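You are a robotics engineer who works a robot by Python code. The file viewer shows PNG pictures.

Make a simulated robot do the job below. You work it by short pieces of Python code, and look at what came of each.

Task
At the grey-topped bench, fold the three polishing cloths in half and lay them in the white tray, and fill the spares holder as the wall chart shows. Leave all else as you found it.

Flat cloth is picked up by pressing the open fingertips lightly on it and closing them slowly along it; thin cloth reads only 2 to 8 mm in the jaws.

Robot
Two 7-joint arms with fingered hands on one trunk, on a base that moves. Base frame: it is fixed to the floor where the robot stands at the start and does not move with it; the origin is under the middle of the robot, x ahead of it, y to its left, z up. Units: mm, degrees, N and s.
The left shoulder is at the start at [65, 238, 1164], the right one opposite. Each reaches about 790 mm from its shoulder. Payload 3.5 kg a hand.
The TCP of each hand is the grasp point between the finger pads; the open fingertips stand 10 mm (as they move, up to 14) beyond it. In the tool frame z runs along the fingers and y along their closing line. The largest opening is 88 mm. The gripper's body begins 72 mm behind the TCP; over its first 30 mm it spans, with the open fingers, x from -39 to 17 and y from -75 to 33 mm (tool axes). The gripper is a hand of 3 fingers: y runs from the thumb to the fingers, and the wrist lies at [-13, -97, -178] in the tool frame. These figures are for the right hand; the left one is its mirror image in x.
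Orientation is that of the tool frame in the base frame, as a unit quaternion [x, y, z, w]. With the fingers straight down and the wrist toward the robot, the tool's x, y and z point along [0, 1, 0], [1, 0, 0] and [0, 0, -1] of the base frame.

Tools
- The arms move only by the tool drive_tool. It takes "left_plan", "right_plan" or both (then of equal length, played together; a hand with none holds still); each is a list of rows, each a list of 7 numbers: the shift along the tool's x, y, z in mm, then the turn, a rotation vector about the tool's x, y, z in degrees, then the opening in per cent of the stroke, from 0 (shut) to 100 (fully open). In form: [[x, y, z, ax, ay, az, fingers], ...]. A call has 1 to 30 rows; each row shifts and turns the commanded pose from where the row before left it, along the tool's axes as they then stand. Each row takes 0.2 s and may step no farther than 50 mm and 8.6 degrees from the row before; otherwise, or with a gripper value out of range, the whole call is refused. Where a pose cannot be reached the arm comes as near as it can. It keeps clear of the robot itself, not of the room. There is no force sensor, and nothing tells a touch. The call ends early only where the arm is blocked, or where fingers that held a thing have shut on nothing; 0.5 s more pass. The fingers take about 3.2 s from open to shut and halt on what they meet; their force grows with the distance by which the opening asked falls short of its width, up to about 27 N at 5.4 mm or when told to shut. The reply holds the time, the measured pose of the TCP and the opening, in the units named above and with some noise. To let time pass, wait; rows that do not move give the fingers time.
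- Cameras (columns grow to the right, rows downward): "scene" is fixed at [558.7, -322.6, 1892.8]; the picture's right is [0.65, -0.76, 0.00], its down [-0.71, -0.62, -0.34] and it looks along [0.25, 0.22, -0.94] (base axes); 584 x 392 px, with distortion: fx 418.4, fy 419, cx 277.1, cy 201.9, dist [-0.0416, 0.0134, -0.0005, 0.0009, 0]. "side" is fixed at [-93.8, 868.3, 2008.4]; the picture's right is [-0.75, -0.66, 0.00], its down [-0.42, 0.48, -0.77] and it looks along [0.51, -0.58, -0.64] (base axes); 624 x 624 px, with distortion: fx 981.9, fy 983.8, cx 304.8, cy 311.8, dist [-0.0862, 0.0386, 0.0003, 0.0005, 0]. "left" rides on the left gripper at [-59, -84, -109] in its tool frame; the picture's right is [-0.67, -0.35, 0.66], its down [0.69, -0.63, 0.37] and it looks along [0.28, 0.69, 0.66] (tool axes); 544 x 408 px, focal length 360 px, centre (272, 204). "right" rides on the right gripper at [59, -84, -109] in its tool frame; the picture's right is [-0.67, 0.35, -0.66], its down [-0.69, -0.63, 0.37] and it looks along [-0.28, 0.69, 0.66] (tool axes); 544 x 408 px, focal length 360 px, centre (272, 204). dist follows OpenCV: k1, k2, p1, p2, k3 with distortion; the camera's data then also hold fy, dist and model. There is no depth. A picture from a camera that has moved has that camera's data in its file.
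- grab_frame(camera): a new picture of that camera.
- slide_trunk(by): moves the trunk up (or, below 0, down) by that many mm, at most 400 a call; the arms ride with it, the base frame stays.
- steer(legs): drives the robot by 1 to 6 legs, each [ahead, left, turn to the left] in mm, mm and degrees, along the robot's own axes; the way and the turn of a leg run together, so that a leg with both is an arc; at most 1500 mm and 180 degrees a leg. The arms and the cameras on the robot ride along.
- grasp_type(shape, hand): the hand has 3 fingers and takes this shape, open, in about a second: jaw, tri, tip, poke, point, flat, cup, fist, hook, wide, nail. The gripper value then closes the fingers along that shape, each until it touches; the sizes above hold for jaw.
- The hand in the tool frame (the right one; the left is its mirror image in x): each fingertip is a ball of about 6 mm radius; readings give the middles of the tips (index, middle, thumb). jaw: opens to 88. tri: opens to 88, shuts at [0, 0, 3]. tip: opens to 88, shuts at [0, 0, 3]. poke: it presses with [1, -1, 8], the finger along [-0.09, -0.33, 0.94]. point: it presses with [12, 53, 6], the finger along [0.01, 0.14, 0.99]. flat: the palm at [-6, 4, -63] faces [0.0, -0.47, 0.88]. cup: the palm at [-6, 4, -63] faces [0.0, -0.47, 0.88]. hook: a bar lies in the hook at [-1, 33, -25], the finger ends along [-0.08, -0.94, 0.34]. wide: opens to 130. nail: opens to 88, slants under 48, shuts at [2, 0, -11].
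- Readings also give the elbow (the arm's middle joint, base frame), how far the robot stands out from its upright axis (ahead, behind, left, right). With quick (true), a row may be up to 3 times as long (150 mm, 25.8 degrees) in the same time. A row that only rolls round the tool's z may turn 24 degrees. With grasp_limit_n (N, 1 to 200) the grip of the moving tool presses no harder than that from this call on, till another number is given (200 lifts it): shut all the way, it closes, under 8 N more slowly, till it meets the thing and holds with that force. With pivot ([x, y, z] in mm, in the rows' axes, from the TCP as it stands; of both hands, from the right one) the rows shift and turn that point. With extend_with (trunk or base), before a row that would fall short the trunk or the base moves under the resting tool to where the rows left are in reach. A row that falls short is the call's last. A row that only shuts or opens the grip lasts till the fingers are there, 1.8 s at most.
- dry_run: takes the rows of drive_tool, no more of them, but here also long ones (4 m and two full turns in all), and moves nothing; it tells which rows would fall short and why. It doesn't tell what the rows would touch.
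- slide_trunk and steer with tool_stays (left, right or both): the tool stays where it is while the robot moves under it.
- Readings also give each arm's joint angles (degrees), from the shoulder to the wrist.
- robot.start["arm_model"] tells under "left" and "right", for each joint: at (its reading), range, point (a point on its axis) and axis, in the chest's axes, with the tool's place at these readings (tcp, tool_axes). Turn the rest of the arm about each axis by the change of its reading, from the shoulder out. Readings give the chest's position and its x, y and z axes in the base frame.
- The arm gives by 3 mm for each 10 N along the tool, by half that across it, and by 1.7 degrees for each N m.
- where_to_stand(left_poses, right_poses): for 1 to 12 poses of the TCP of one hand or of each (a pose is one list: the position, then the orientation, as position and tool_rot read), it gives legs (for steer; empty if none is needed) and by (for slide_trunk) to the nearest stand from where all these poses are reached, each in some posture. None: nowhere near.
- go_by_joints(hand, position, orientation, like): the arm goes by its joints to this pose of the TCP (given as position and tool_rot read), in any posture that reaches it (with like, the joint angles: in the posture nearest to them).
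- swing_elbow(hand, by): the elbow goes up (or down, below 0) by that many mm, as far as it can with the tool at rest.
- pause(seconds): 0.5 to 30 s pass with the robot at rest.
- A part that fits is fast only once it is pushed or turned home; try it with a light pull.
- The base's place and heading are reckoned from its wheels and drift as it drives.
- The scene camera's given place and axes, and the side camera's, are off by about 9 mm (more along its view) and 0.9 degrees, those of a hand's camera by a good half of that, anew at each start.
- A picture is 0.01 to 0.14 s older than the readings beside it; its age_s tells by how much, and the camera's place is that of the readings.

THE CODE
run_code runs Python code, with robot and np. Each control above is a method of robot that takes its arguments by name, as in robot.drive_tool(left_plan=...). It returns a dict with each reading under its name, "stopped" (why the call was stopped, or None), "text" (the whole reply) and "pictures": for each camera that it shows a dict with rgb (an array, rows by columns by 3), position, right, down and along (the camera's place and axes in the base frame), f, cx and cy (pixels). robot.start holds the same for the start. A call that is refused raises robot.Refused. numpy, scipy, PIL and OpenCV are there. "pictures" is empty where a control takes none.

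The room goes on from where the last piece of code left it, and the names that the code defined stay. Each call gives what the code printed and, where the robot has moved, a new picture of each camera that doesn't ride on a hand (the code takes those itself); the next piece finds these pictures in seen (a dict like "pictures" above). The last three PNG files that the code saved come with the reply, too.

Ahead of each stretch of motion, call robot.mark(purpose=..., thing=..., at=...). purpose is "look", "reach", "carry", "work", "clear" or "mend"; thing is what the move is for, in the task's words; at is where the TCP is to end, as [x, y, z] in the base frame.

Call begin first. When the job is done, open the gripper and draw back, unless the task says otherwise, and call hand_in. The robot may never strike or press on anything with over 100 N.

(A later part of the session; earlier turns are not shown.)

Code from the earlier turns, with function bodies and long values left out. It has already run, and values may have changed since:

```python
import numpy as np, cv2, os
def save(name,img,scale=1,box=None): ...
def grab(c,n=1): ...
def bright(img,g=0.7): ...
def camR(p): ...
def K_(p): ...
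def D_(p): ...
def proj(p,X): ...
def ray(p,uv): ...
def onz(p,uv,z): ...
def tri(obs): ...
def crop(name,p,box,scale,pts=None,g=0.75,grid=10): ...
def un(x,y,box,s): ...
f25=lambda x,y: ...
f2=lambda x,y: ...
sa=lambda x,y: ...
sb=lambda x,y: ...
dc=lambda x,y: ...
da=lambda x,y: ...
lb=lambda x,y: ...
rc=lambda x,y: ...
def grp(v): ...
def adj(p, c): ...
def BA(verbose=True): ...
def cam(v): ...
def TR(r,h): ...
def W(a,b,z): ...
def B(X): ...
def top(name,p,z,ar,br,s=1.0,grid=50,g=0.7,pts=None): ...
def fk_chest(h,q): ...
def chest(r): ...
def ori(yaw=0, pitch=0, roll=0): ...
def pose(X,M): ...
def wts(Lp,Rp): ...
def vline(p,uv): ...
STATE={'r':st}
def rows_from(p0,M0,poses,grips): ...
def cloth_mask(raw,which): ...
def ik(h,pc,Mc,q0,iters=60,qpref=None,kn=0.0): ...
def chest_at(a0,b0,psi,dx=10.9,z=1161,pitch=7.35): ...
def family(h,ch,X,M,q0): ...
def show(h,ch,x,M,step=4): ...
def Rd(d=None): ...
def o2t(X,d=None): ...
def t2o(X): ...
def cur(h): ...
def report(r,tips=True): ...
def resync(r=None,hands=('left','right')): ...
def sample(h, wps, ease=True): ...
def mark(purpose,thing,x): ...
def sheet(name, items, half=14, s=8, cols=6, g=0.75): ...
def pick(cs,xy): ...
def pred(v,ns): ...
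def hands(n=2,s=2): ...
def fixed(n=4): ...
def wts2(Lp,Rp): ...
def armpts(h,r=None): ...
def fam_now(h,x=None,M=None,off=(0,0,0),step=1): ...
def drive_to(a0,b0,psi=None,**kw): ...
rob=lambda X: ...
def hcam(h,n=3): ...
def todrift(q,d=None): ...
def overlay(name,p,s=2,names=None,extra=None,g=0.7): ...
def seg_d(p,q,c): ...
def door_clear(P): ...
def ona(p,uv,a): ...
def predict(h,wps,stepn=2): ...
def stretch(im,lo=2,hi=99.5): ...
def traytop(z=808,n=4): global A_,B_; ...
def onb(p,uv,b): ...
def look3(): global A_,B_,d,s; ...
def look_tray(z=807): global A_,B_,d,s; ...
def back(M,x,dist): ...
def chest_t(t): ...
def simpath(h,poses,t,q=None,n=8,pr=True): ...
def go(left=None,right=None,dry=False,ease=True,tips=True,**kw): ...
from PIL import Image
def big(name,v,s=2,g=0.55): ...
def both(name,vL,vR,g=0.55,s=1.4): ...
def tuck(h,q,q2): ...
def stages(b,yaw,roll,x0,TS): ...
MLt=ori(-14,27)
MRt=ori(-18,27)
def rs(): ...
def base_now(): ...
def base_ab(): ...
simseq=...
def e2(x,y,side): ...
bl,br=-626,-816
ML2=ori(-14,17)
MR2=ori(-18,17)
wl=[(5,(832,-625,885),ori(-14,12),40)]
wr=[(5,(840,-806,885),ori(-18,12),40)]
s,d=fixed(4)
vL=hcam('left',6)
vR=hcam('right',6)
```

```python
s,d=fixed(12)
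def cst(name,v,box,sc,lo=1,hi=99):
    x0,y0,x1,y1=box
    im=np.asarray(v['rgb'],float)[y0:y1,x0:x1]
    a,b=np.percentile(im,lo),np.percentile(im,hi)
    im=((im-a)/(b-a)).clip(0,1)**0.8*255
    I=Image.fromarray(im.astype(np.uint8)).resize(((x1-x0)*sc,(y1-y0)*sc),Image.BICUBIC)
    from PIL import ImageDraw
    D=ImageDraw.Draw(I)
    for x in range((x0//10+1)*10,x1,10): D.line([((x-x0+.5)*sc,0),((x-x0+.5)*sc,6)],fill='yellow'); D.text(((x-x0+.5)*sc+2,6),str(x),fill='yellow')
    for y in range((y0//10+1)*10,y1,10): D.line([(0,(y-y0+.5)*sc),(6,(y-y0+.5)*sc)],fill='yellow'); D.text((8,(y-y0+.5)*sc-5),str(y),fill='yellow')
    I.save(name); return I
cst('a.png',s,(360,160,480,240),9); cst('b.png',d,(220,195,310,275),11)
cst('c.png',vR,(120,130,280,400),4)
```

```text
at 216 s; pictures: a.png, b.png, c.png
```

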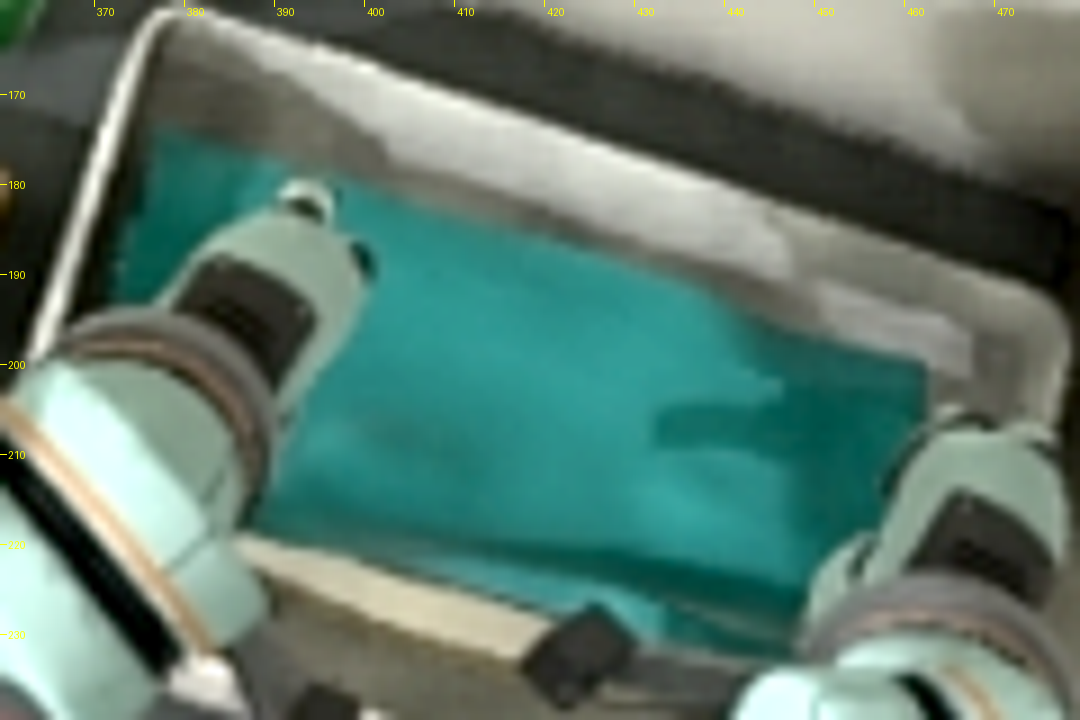

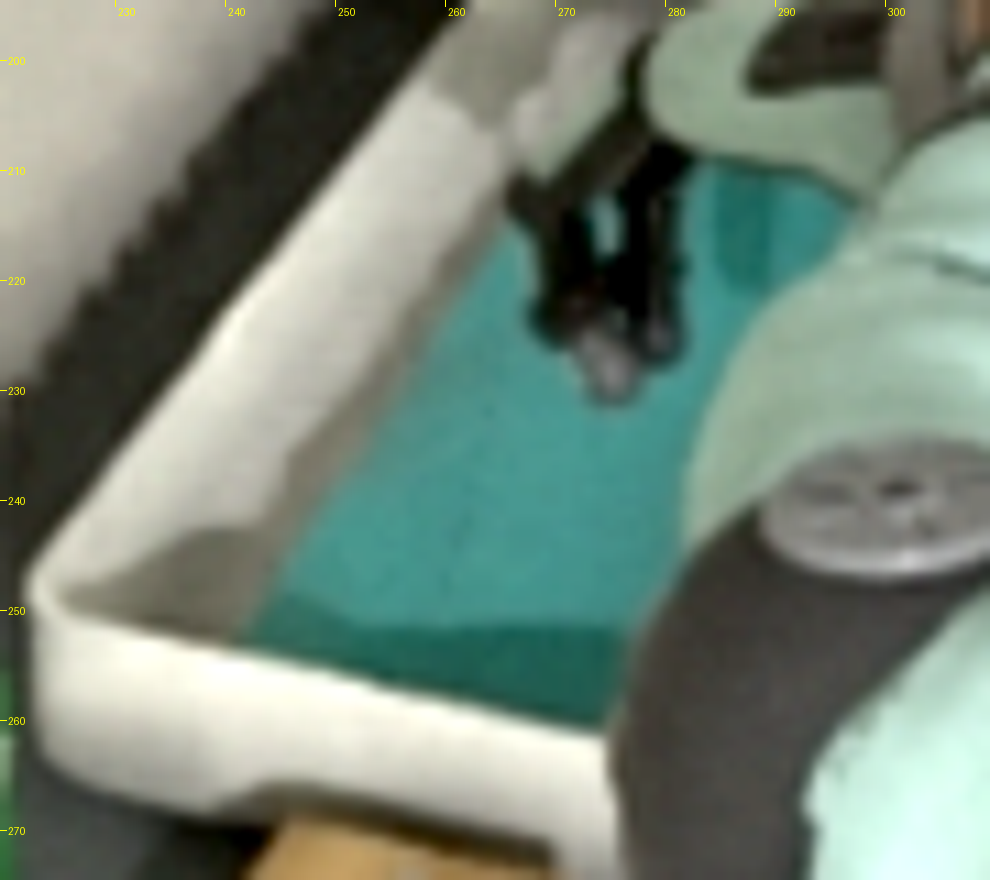

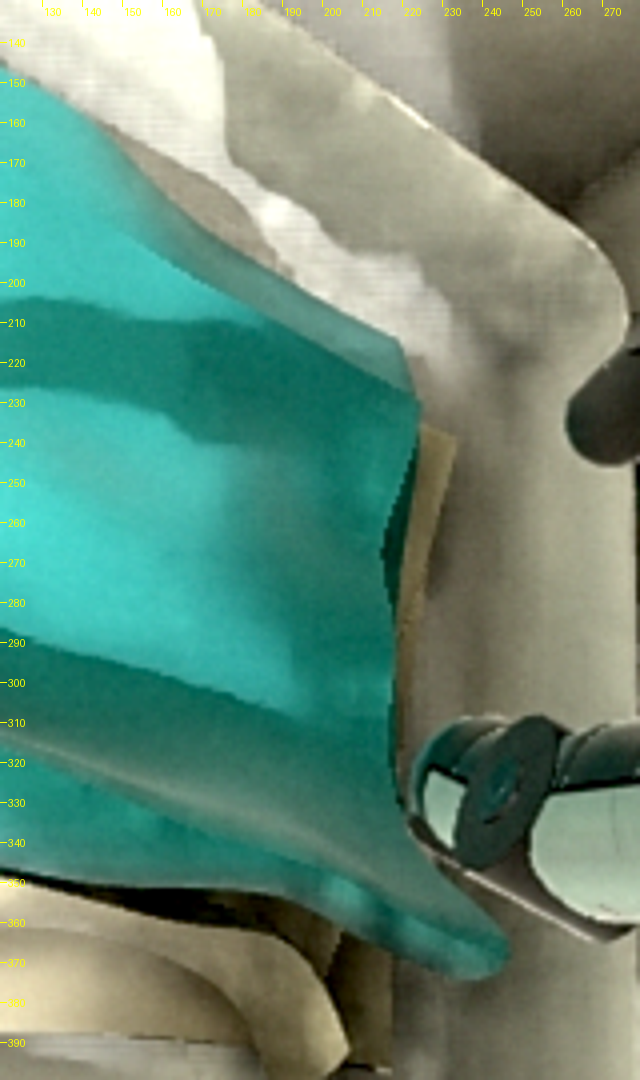

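```python
def T(obs):
    o=tri(obs); return o
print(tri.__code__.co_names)
def pxL(a,b): return proj(vL,W(a,b,810))
print('R low', tri([(vR,(219,215)),(s,(462.3,200)),(vL,pxL(932,-827))]))
print('R top', tri([(vR,(224.5,230)),(vL,pxL(924.5,-839))]))
print('L low', tri([(vL,(270,293)),(s,(377,173.5))]))
print('L top', tri([(vL,(276,317.5)),(s,(375.2,181.5))]))
for z in (804,810,816,822): print(z,'Llow',B(onz(s,(377,173.5),z)).round(0),B(onz(vL,(270,293),z)).round(0),'side edge',B(onz(d,(241,253),z)).round(0),'Ltop',B(onz(vL,(276,317.5),z)).round(0))
```

```text
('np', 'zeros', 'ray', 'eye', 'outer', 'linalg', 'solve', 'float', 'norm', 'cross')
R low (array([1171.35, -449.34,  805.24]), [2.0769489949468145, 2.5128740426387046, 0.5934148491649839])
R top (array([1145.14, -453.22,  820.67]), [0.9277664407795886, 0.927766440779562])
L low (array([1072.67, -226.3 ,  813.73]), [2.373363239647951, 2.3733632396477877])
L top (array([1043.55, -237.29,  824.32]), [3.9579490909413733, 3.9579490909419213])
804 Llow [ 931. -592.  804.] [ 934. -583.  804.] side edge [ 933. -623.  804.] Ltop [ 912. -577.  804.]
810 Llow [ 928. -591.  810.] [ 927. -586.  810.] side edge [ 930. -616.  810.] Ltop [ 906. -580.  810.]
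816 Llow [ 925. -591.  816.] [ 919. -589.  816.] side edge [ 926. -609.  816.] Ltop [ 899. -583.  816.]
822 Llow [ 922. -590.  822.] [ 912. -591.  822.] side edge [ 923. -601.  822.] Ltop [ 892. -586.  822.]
at 216 s; pictures: none, as the robot has not moved
```

```python
MRf=ori(-14,4); MLf=ori(-12,4)
st=[(None,(825,-812,832),MRf),(None,(900,-812,912),ori(-18,25)),(None,(926,-812,925),ori(-18,28)),(None,(926,-812,908),ori(-18,28)),(None,(852,-812,834),ori(-18,15)),(None,(855,-805,890),ori(-18,12))]
simseq('right',st); print(); simseq('right',[('tuck',10)]+st)
q=np.array(STATE['r']['right_joint angles'],float); c,Cm=chest(STATE['r'])
for q2 in (15,12,10,8):
    qq=tuck('right',q,q2); P=B(o2t(fk_chest('right',qq)[2]@Cm.T+c)); print(q2,qq.round(0),P[3].round(1),door_clear(P))
stl=[(None,(818,-625,832),MLf),(None,(895,-625,912),ori(-14,25)),(None,(928,-625,922),ori(-14,28)),(None,(928,-625,903),ori(-14,28)),(None,(852,-625,834),ori(-14,15))]
simseq('left',stl)
print(B(vR['position']),B(vL['position']))
```

```text
right [ 825. -812.  832.] e 0.0 [ 58.  16.   4.  60.  37. -78.  21.] el [ 447. -717.  945.] wr [ 716. -798. 1003.] 76.0
   right [ 900. -812.  912.] e 0.0 [ 64.  15.   0.  56.  23. -54.  23.] el [ 468. -711.  970.] wr [ 741. -774. 1032.] 76.0
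   right [ 926. -812.  925.] e 0.0 [ 70.  15.  -1.  46.  20. -46.  22.] el [ 484. -708.  995.] wr [ 761. -772. 1037.] 88.0
   right [ 926. -812.  908.] e 0.0 [ 69.  15.  -2.  44.  19. -43.  22.] el [ 483. -706.  992.] wr [ 761. -772. 1020.] 94.0
   right [ 852. -812.  834.] e 0.0 [ 56.  15.   1.  60.  27. -62.  23.] el [ 441. -711.  934.] wr [ 715. -781.  981.] 78.0
   right [ 855. -805.  890.] e 0.0 [ 62.  15.   4.  63.  30. -76.  27.] el [ 460. -710.  957.] wr [ 726. -776. 1044.] 78.0

   right [ 840. -806.  885.] e 0.0 [ 59.  10.  11.  68.  27. -79.  23.] el [ 455. -692.  940.] wr [ 711. -777. 1039.] 96.0
   right [ 825. -812.  832.] e 0.0 [ 59.  12.  11.  60.  32. -79.  17.] el [ 453. -701.  942.] wr [ 716. -798. 1003.] 89.0
   right [ 900. -812.  912.] e 0.0 [ 64.  12.   7.  56.  19. -55.  18.] el [ 472. -697.  967.] wr [ 741. -774. 1032.] 90.0
   right [ 926. -812.  925.] e 0.0 [ 70.  13.   6.  46.  17. -46.  18.] el [ 488. -697.  993.] wr [ 761. -772. 1037.] 98.0
   right [ 926. -812.  908.] e 0.0 [ 69.  12.   5.  44.  16. -43.  17.] el [ 486. -696.  989.] wr [ 761. -772. 1020.] 102.0
   right [ 852. -812.  834.] e 0.0 [ 56.  11.   8.  60.  23. -63.  18.] el [ 446. -695.  931.] wr [ 715. -781.  981.] 91.0
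   right [ 855. -805.  890.] e 0.0 [ 62.  10.  11.  63.  26. -76.  22.] el [ 466. -693.  955.] wr [ 726. -776. 1044.] 92.0
15 [ 58.  15.   3.  69.  32. -79.  28.] [ 446.6 -712.9  942. ] 79.0
12 [ 58.  12.   8.  69.  29. -80.  25.] [ 450.9 -700.3  939.5] 89.0
10 [ 58.  10.  11.  69.  27. -80.  23.] [ 454.  -691.7  938.6] 96.0
8 [ 59.   8.  14.  69.  25. -80.  20.] [ 457.2 -683.1  938.3] 103.0
   left [ 818. -625.  832.] e 0.0 [ 88.  11. -76.  55.  63. -83. 106.] el [ 652. -314. 1056.] wr [ 714. -590. 1003.] 
   left [ 895. -625.  912.] e 0.0 [ 93.  16. -81.  57.  45. -76. 110.] el [ 667. -301. 1086.] wr [ 740. -573. 1032.] 
   left [ 928. -625.  922.] e 0.0 [ 94.  14. -82.  49.  42. -68. 107.] el [ 662. -310. 1089.] wr [ 767. -572. 1034.] 
   left [ 928. -625.  903.] e 0.0 [ 93.  13. -83.  46.  40. -66. 108.] el [ 658. -314. 1079.] wr [ 767. -572. 1015.] 
   left [ 852. -625.  834.] e 0.0 [ 87.  12. -81.  55.  50. -76. 109.] el [ 654. -308. 1052.] wr [ 720. -579.  981.] 
[ 754.93 -712.99  977.81] [ 722.53 -658.25  972.46]
at 216 s; pictures: none, as the robot has not moved
```

```python
mark('mend','teal polishing cloth',(822,-718,833))
r=go(left=[(4,(819,-625,852),MLf,30),(7,(818,-625,838),MLf,30)],right=[(4,(826,-812,852),MRf,30),(7,(825,-812,832),MRf,30)])
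print(door_clear(armpts('right')))
vL=hcam('left',2); vR=hcam('right',2); big('a.png',vL); big('b.png',vR)
```

```text
t 217.4 stopped None base [ 241.4 -343.6] -21.1 chest [ 264. -357. 1119.] out [760.0, 230.0, 300.0, 330.0]
  left [ 820.1 -623.7  837.5] err [ 2.1  1.3 -0.5] [ 0.2 -0.1  0.3] w 25.1 el [ 654. -310. 1063.] q [ 89  12 -77  57  64 -85 107]
      tips [[-5.7, 18.5, 4.3], [8.6, 19.2, 4.4], [-0.3, -19.3, 3.1]]
  right [ 826.1 -811.6  831.7] err [ 1.1  0.4 -0.3] [0.1 0.1 0.1] w 26.0 el [ 445. -715.  944.] q [ 58  16   4  61  37 -79  21]
      tips [[4.6, 18.3, 2.9], [-8.8, 19.5, 2.8], [0.7, -19.2, 1.7]]
76.0
at 217 s; pictures: scene, side, a.png, b.png
```

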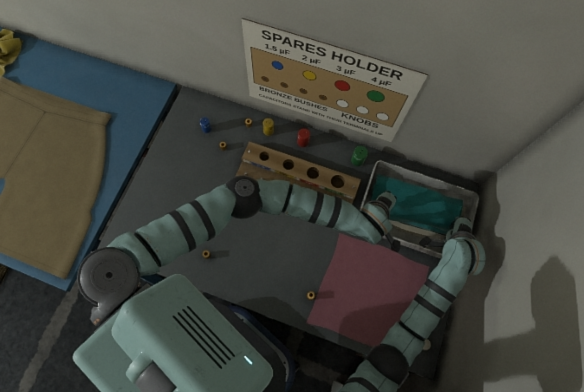

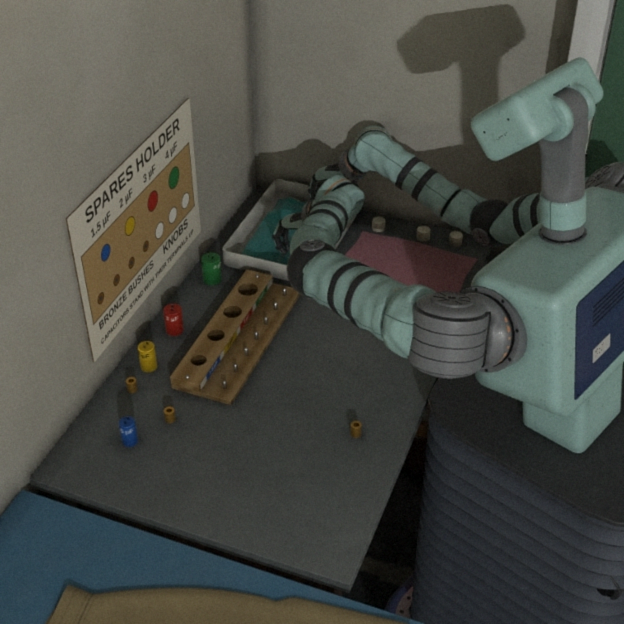

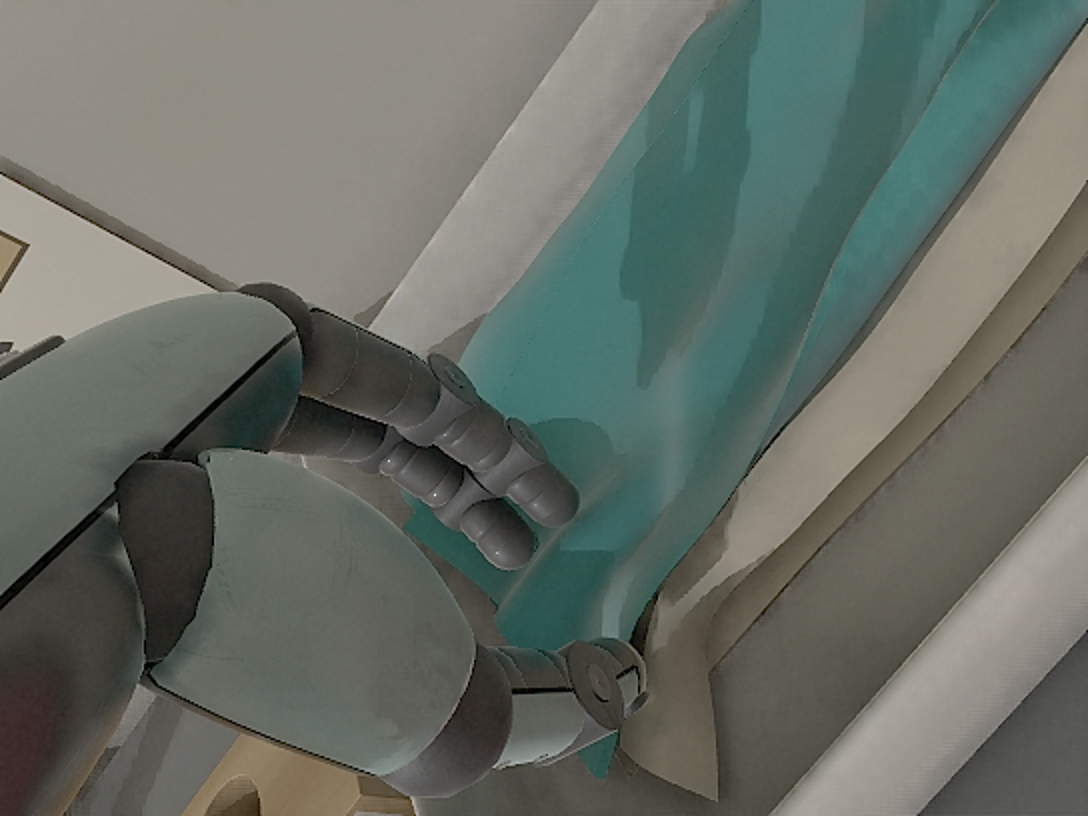

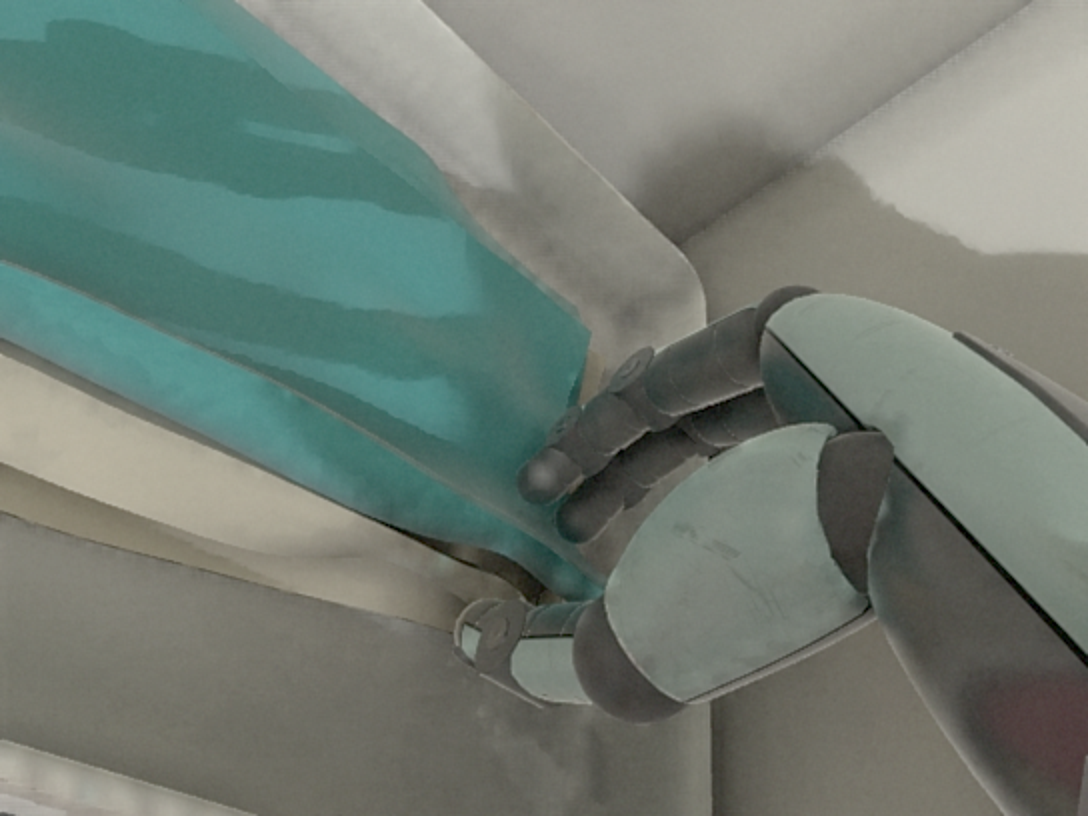

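```python
print(B(vR['position']),B(vL['position']))
def line(v,p,old):
    out=[]
    for z in (810,818,826,834):
        X=B(onz(v,f2(*p),z)); 
        out.append((z,X[:2].round(0).tolist(), round(old[0]+(old[2]-old[0])*(old[1]-z)/(old[1]-810))))
    return out
print('R crest',line(vR,(500,510),(755,978,838)))
print('R crest',line(vR,(330,410),(755,978,838)))
print('R near',line(vR,(500,553),(755,978,829)))
print('R beige top',line(vR,(470,567),(755,978,824)))
print('L near sil',line(vL,(670,575),(722,972,814)))
print('L crest',line(vL,(640,550),(722,972,827)))
print('L crest mid',line(vL,(830,275),(722,972,830)))
print('L tip',line(vL,(603,778),(722,972,800)))
```

```text
[ 747.82 -728.47  938.89] [ 723.73 -665.81  938.26]
R crest [(810, [844.0, -815.0], 838), (818, [838.0, -810.0], 834), (826, [832.0, -804.0], 830), (834, [826.0, -799.0], 826)]
R crest [(810, [843.0, -766.0], 838), (818, [837.0, -763.0], 834), (826, [831.0, -761.0], 830), (834, [825.0, -759.0], 826)]
R near [(810, [833.0, -818.0], 829), (818, [828.0, -812.0], 825), (826, [822.0, -807.0], 822), (834, [817.0, -801.0], 818)]
R beige top [(810, [826.0, -810.0], 824), (818, [821.0, -805.0], 821), (826, [816.0, -800.0], 817), (834, [811.0, -795.0], 814)]
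L near sil [(810, [818.0, -634.0], 814), (818, [812.0, -636.0], 809), (826, [806.0, -638.0], 805), (834, [800.0, -640.0], 800)]
L crest [(810, [829.0, -632.0], 827), (818, [822.0, -634.0], 822), (826, [816.0, -636.0], 817), (834, [809.0, -639.0], 811)]
L crest mid [(810, [835.0, -707.0], 830), (818, [828.0, -704.0], 825), (826, [821.0, -702.0], 819), (834, [814.0, -699.0], 814)]
L tip [(810, [800.0, -595.0], 800), (818, [795.0, -599.0], 796), (826, [790.0, -603.0], 792), (834, [786.0, -608.0], 788)]
at 217 s; pictures: none, as the robot has not moved
```

```python
r=go(right=[(1,(825,-812,830),MRf,30),(2,None,None,0)])
r=go(right=[(4,(836,-813,850),ori(-15,8),0)])
print(door_clear(armpts('right')))
vL=hcam('left',2); vR=hcam('right',2); big('a.png',vL); big('b.png',vR)
```

```text
t 219.7 stopped None base [ 241.4 -343.6] -21.1 chest [ 264. -357. 1119.] out [750.0, 230.0, 300.0, 330.0]
  left [ 820.2 -623.5  837.5] err [ 2.2  1.5 -0.5] [ 0.2 -0.1  0.3] w 25.1 el [ 654. -310. 1063.] q [ 89  12 -77  57  64 -85 107]
      tips [[-5.7, 18.5, 4.3], [8.6, 19.2, 4.4], [-0.3, -19.3, 3.1]]
  right [ 826.5 -810.8  829.8] err [ 1.5  1.2 -0.2] [0.1 0.1 0.1] w 0.0 el [ 445. -715.  944.] q [ 58  16   4  60  37 -79  21]
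      tips [[5.8, 1.8, 3.1], [-8.8, 0.4, 4.6], [-0.2, -6.5, 3.2]]
t 221.0 stopped None base [ 241.4 -343.6] -21.1 chest [ 264. -356. 1119.] out [760.0, 230.0, 300.0, 330.0]
  left [ 820.3 -623.5  837.5] err [ 2.3  1.5 -0.5] [ 0.2 -0.1  0.3] w 25.1 el [ 654. -310. 1063.] q [ 89  12 -77  57  64 -85 107]
      tips [[-5.7, 18.5, 4.3], [8.6, 19.2, 4.4], [-0.3, -19.3, 3.1]]
  right [ 837.5 -812.   849.6] err [ 1.5  1.  -0.4] [0.1 0.  0. ] w 0.0 el [ 446. -716.  945.] q [ 58  16   4  62  35 -76  22]
      tips [[5.8, 1.8, 3.1], [-8.8, 0.4, 4.6], [-0.2, -6.5, 3.2]]
77.0
at 221 s; pictures: scene, side, a.png, b.png
```

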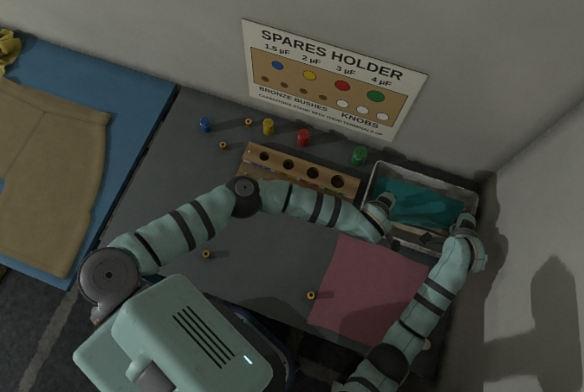

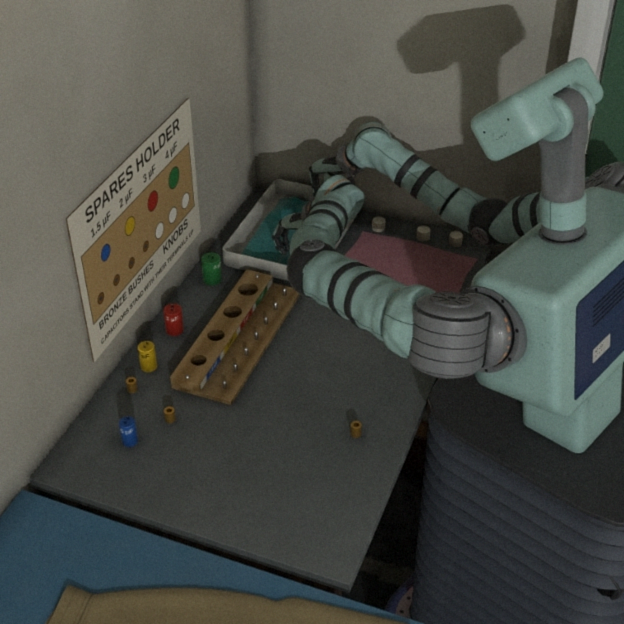

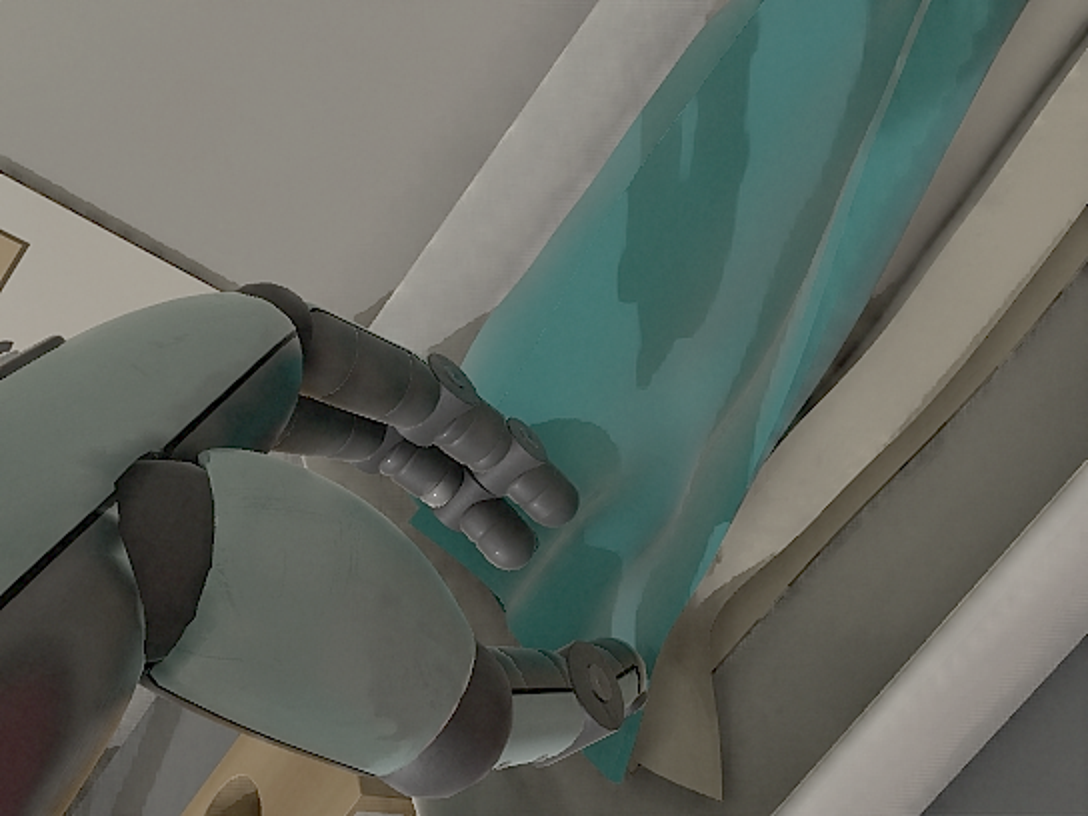

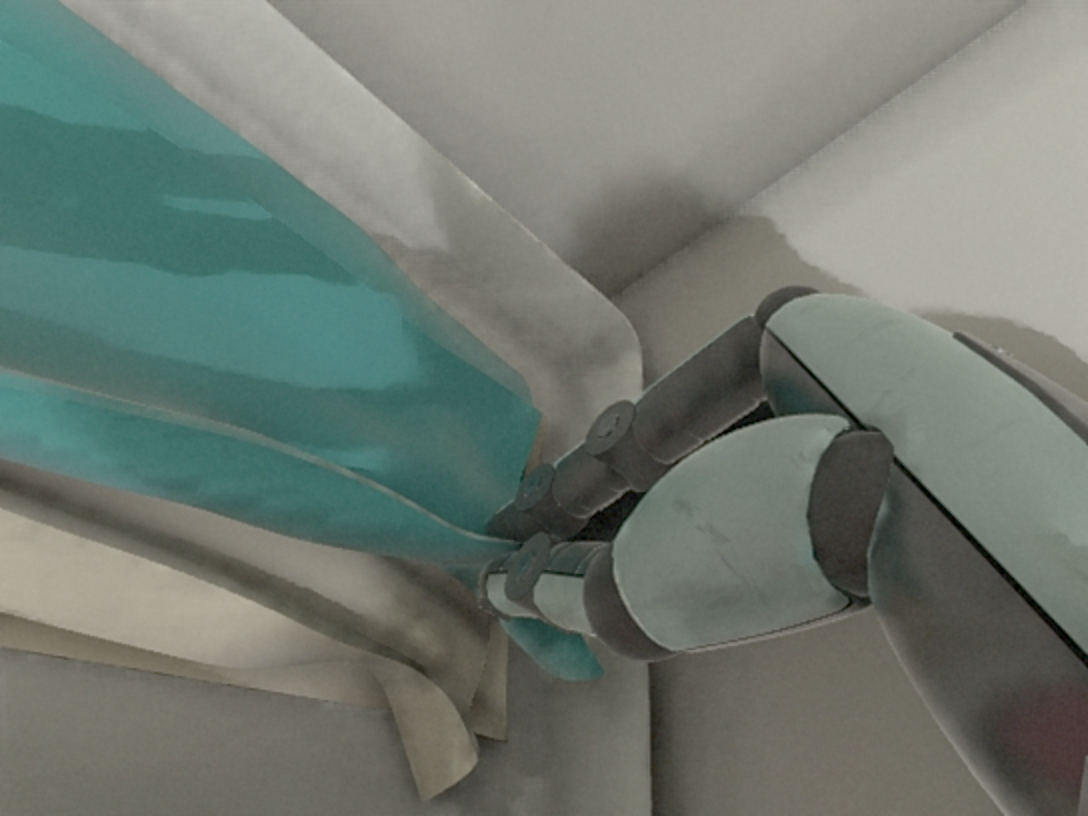

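```python
vL=hcam('left',5)
top('a.png',vL,818,(760,900),(-720,-570),7,10,0.5)
s,d=fixed(8); cst('b.png',d,(250,200,330,290),10)
```

```text
at 221 s; pictures: a.png, b.png
```

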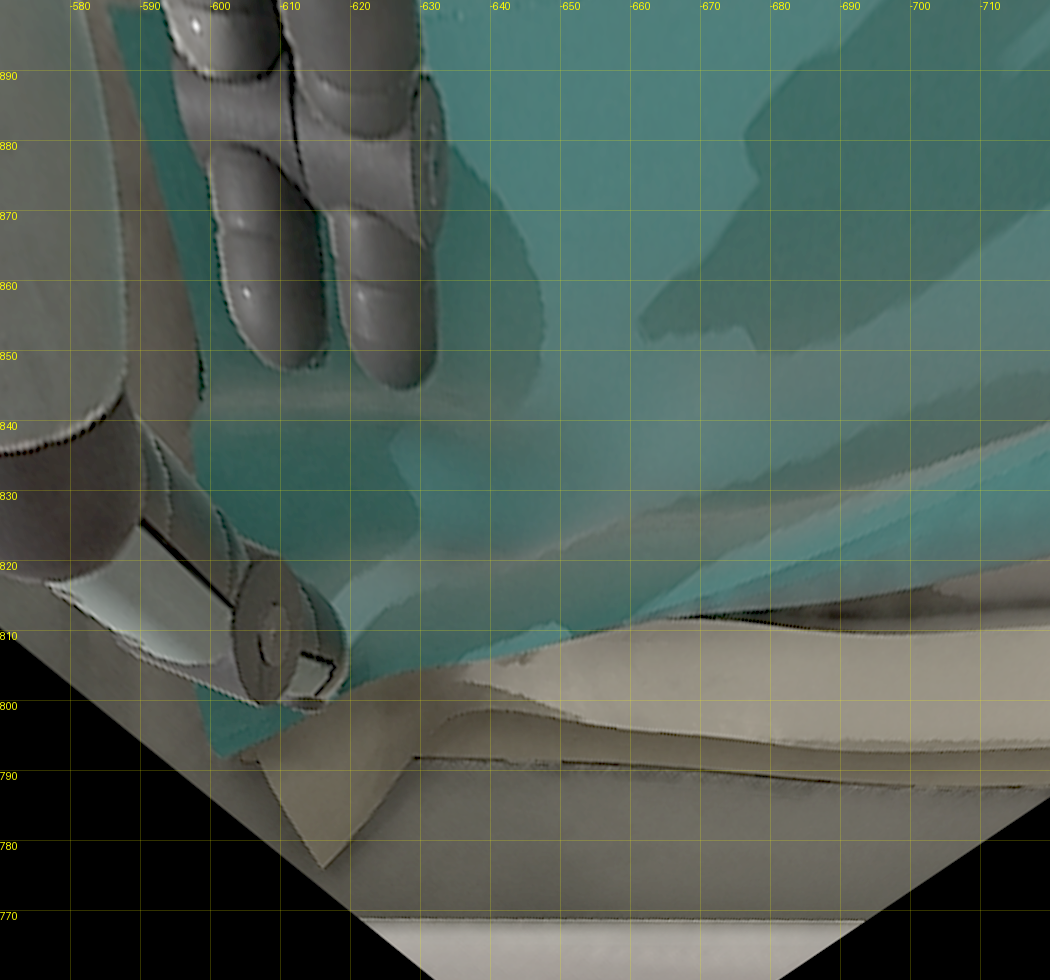

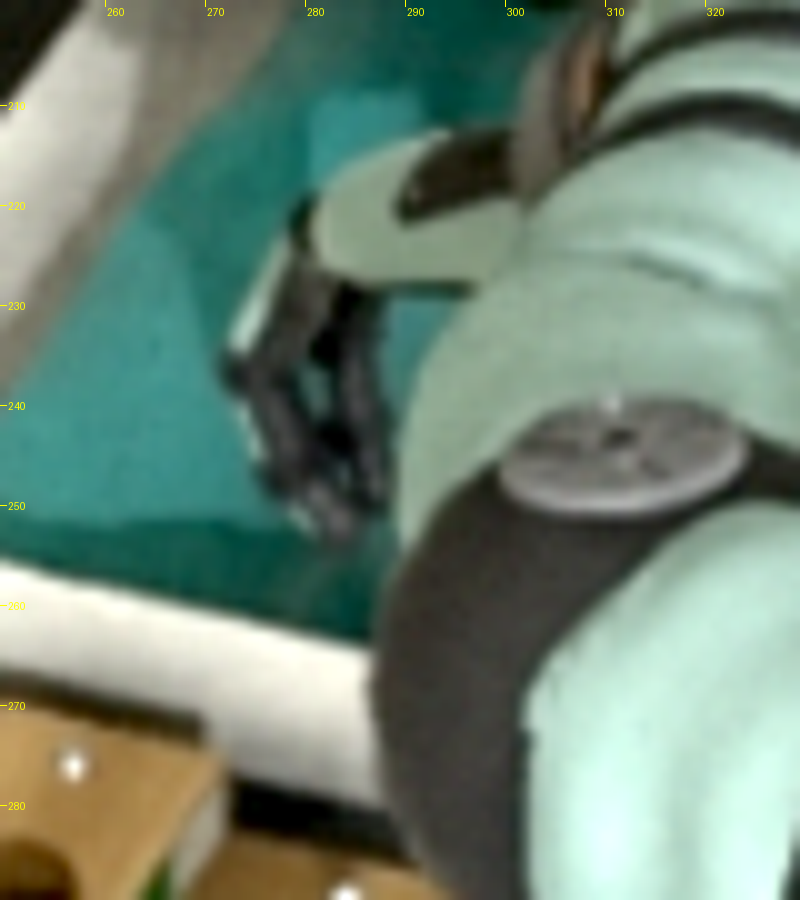

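```python
r=go(left=[(5,(813,-628,836),MLf,34)],right=[(5,(858,-817,878),ori(-16,14),0)])
print(door_clear(armpts('right')))
vL=hcam('left',3); vR=hcam('right',2); big('a.png',vL); big('b.png',vR)
```

```text
t 222.4 stopped None base [ 241.4 -343.6] -21.1 chest [ 264. -356. 1119.] out [780.0, 230.0, 300.0, 330.0]
  left [ 814.8 -626.7  835.1] err [ 1.8  1.3 -0.9] [ 0.2 -0.1  0.3] w 28.1 el [ 652. -312. 1061.] q [ 89  11 -77  57  64 -85 108]
      tips [[-5.2, 21.4, 4.2], [9.2, 21.0, 4.0], [0.8, -21.2, 3.1]]
  right [ 859.1 -816.   877.6] err [ 1.1  1.  -0.4] [-0.3  0.2  0.1] w 0.0 el [ 453. -716.  955.] q [ 60  16   3  62  32 -70  22]
      tips [[5.8, 1.8, 3.1], [-8.8, 0.4, 4.6], [-0.2, -6.5, 3.2]]
78.0
at 222 s; pictures: scene, side, a.png, b.png
```

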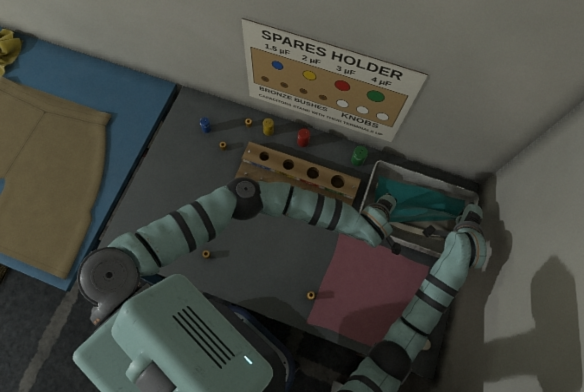

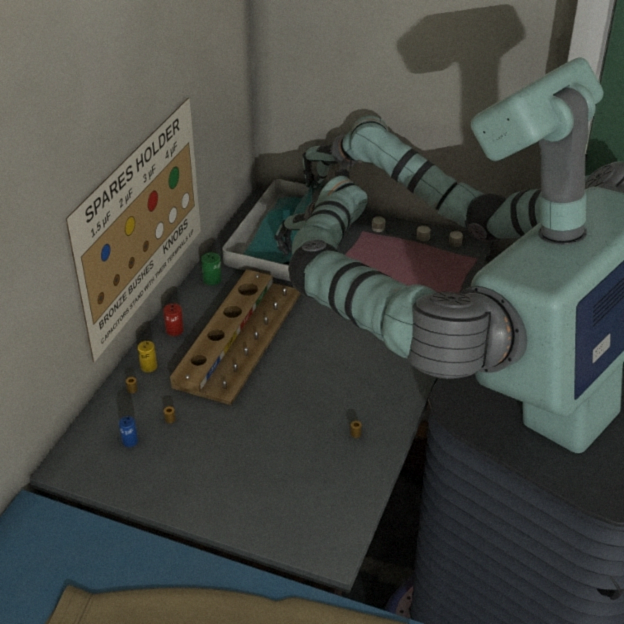

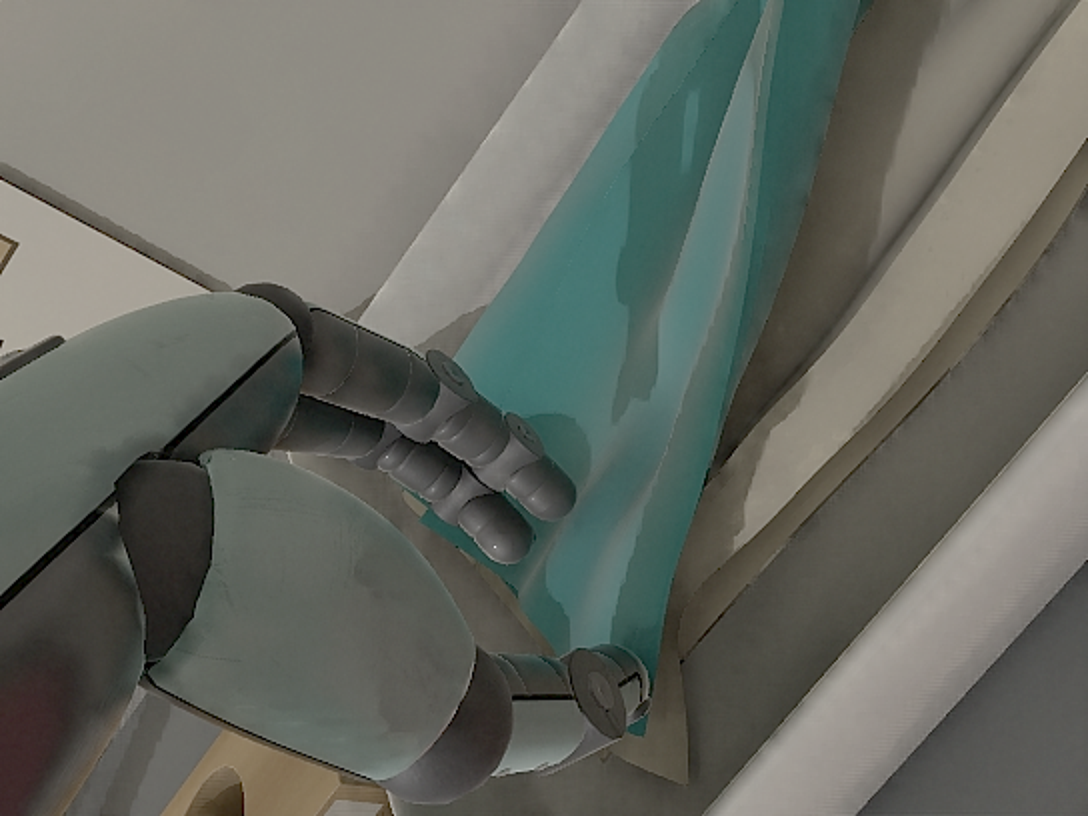

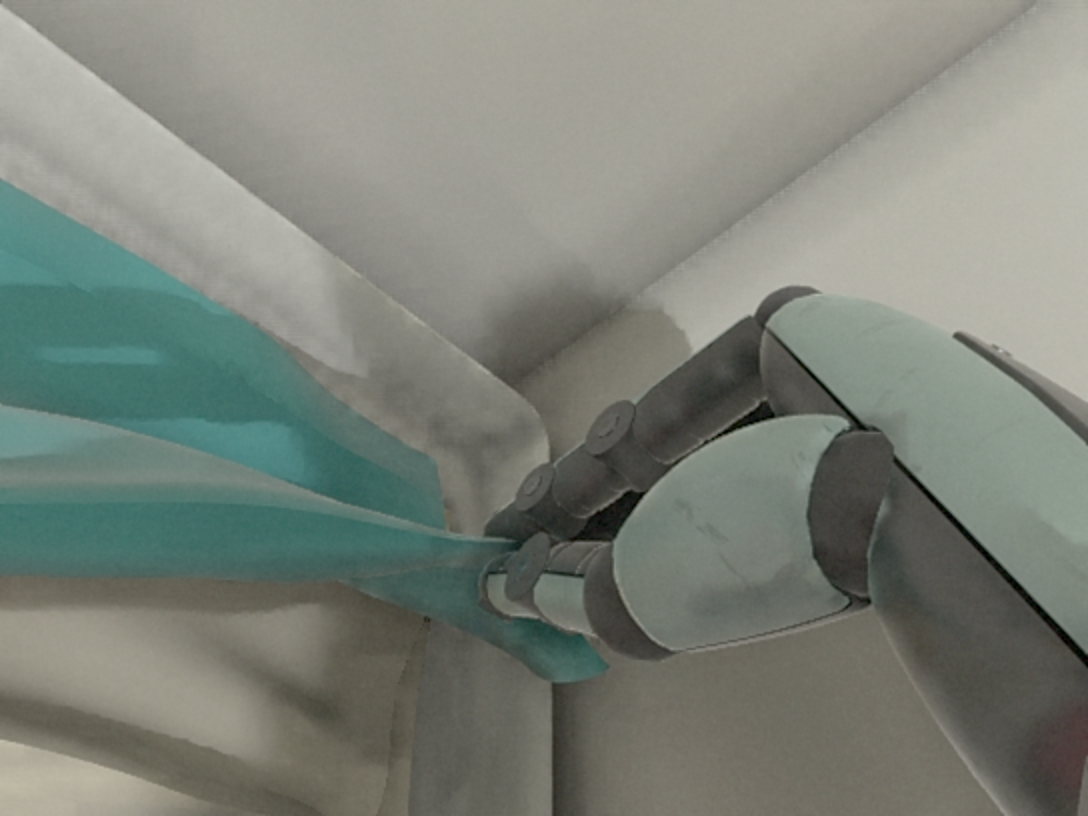

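```python
top('a.png',vL,822,(760,900),(-740,-590),7,10,0.5)
for p in [(645,735),(660,640),(680,560),(720,450),(770,320),(820,160)]:
    print(p,[B(onz(vL,f2(*p),z))[:2].round(0).tolist() for z in (815,825,835,845,855)])
s,d=fixed(8); top('b.png',s,825,(740,980),(-890,-550),3,20,0.55)
```

```text
(645, 735) [[789.0, -614.0], [783.0, -619.0], [777.0, -623.0], [772.0, -628.0], [766.0, -632.0]]
(660, 640) [[800.0, -628.0], [793.0, -632.0], [786.0, -635.0], [780.0, -638.0], [773.0, -642.0]]
(680, 560) [[808.0, -642.0], [800.0, -644.0], [793.0, -647.0], [786.0, -649.0], [778.0, -651.0]]
(720, 450) [[817.0, -665.0], [809.0, -665.0], [801.0, -666.0], [793.0, -666.0], [785.0, -666.0]]
(770, 320) [[829.0, -694.0], [820.0, -692.0], [811.0, -690.0], [802.0, -688.0], [792.0, -685.0]]
(820, 160) [[847.0, -732.0], [837.0, -726.0], [826.0, -721.0], [815.0, -716.0], [805.0, -711.0]]
at 222 s; pictures: a.png, b.png
```

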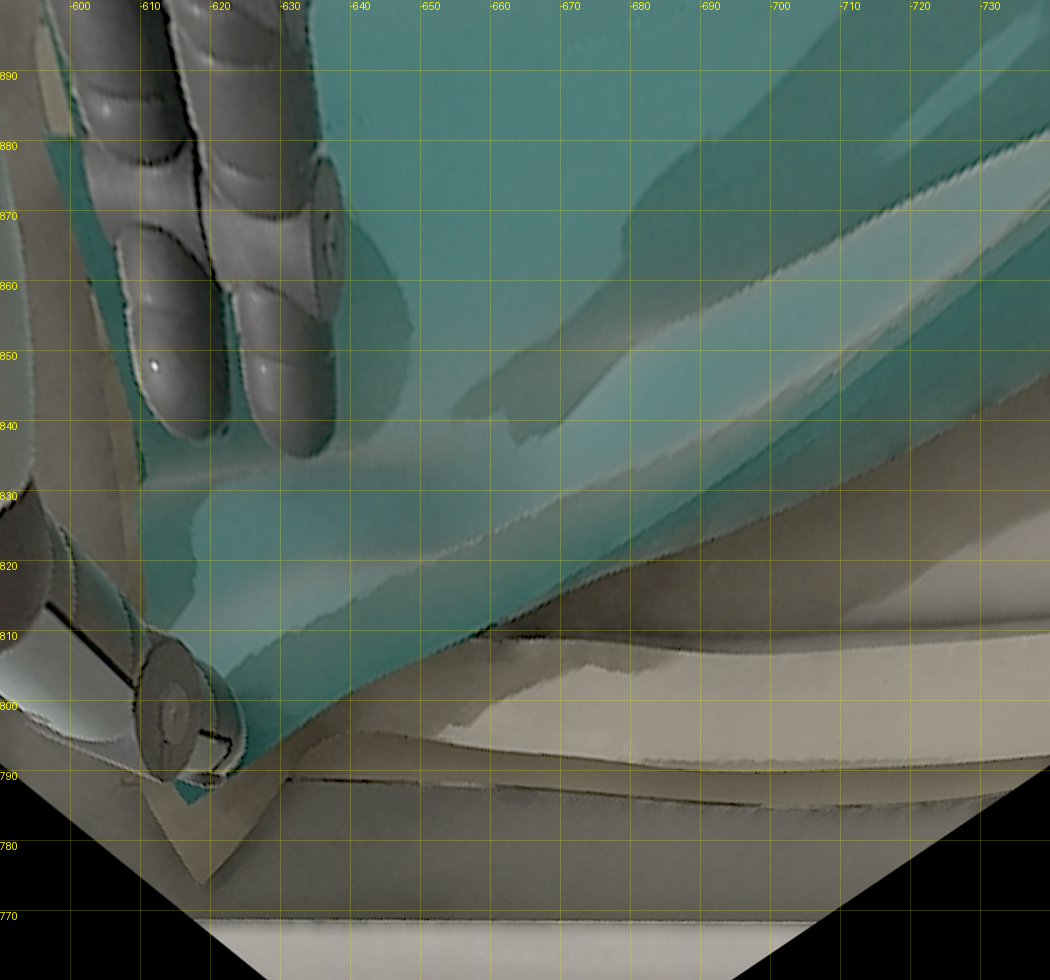

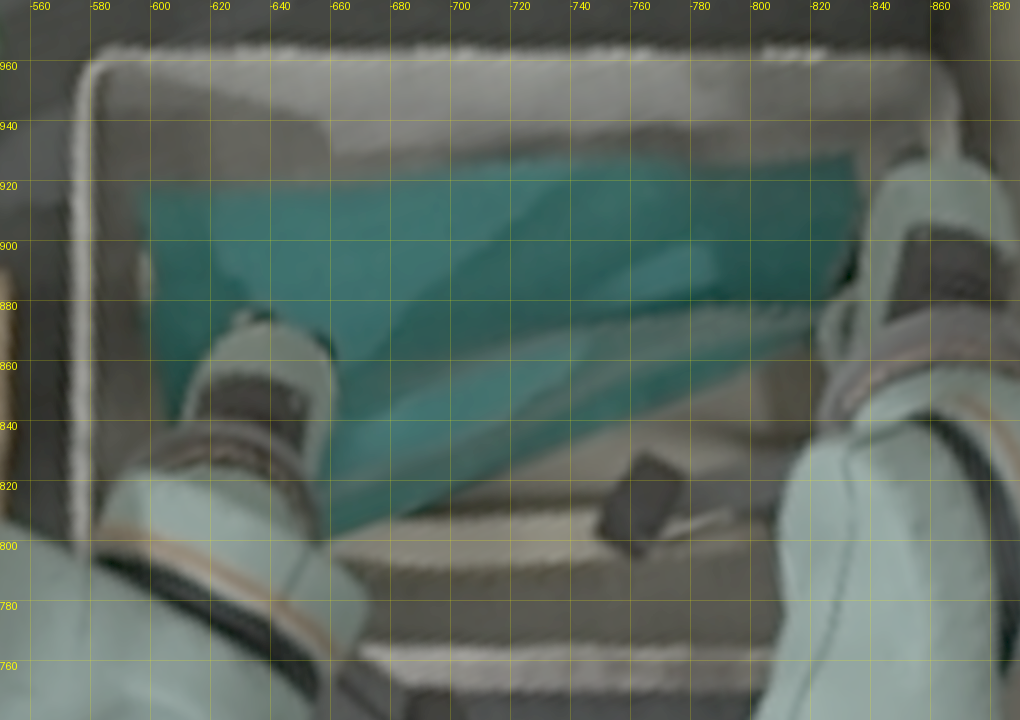

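```python
MLg=ori(2,12)
r=go(left=[(2,(810,-636,844),ori(-8,6),34),(5,(807,-657,843),MLg,34),(8,(807,-657,831),MLg,34)])
vL=hcam('left',3); big('a.png',vL)
```

```text
t 224.8 stopped None base [ 241.4 -343.6] -21.1 chest [ 264. -357. 1120.] out [780.0, 230.0, 320.0, 330.0]
  left [ 808.2 -656.3  830.2] err [ 1.2  0.7 -0.8] [ 0.2 -0.2 -0.2] w 28.1 el [ 596. -379. 1059.] q [ 93  -5 -83  36  62 -89 122]
      tips [[-5.2, 21.4, 4.2], [9.2, 21.0, 4.0], [0.8, -21.2, 3.1]]
  right [ 859.1 -816.1  877.6] err [ 1.1  0.9 -0.4] [-0.3  0.2  0.1] w 0.0 el [ 453. -716.  955.] q [ 60  16   3  61  32 -70  22]
      tips [[5.8, 1.8, 3.1], [-8.8, 0.4, 4.6], [-0.2, -6.5, 3.2]]
at 225 s; pictures: scene, side, a.png
```

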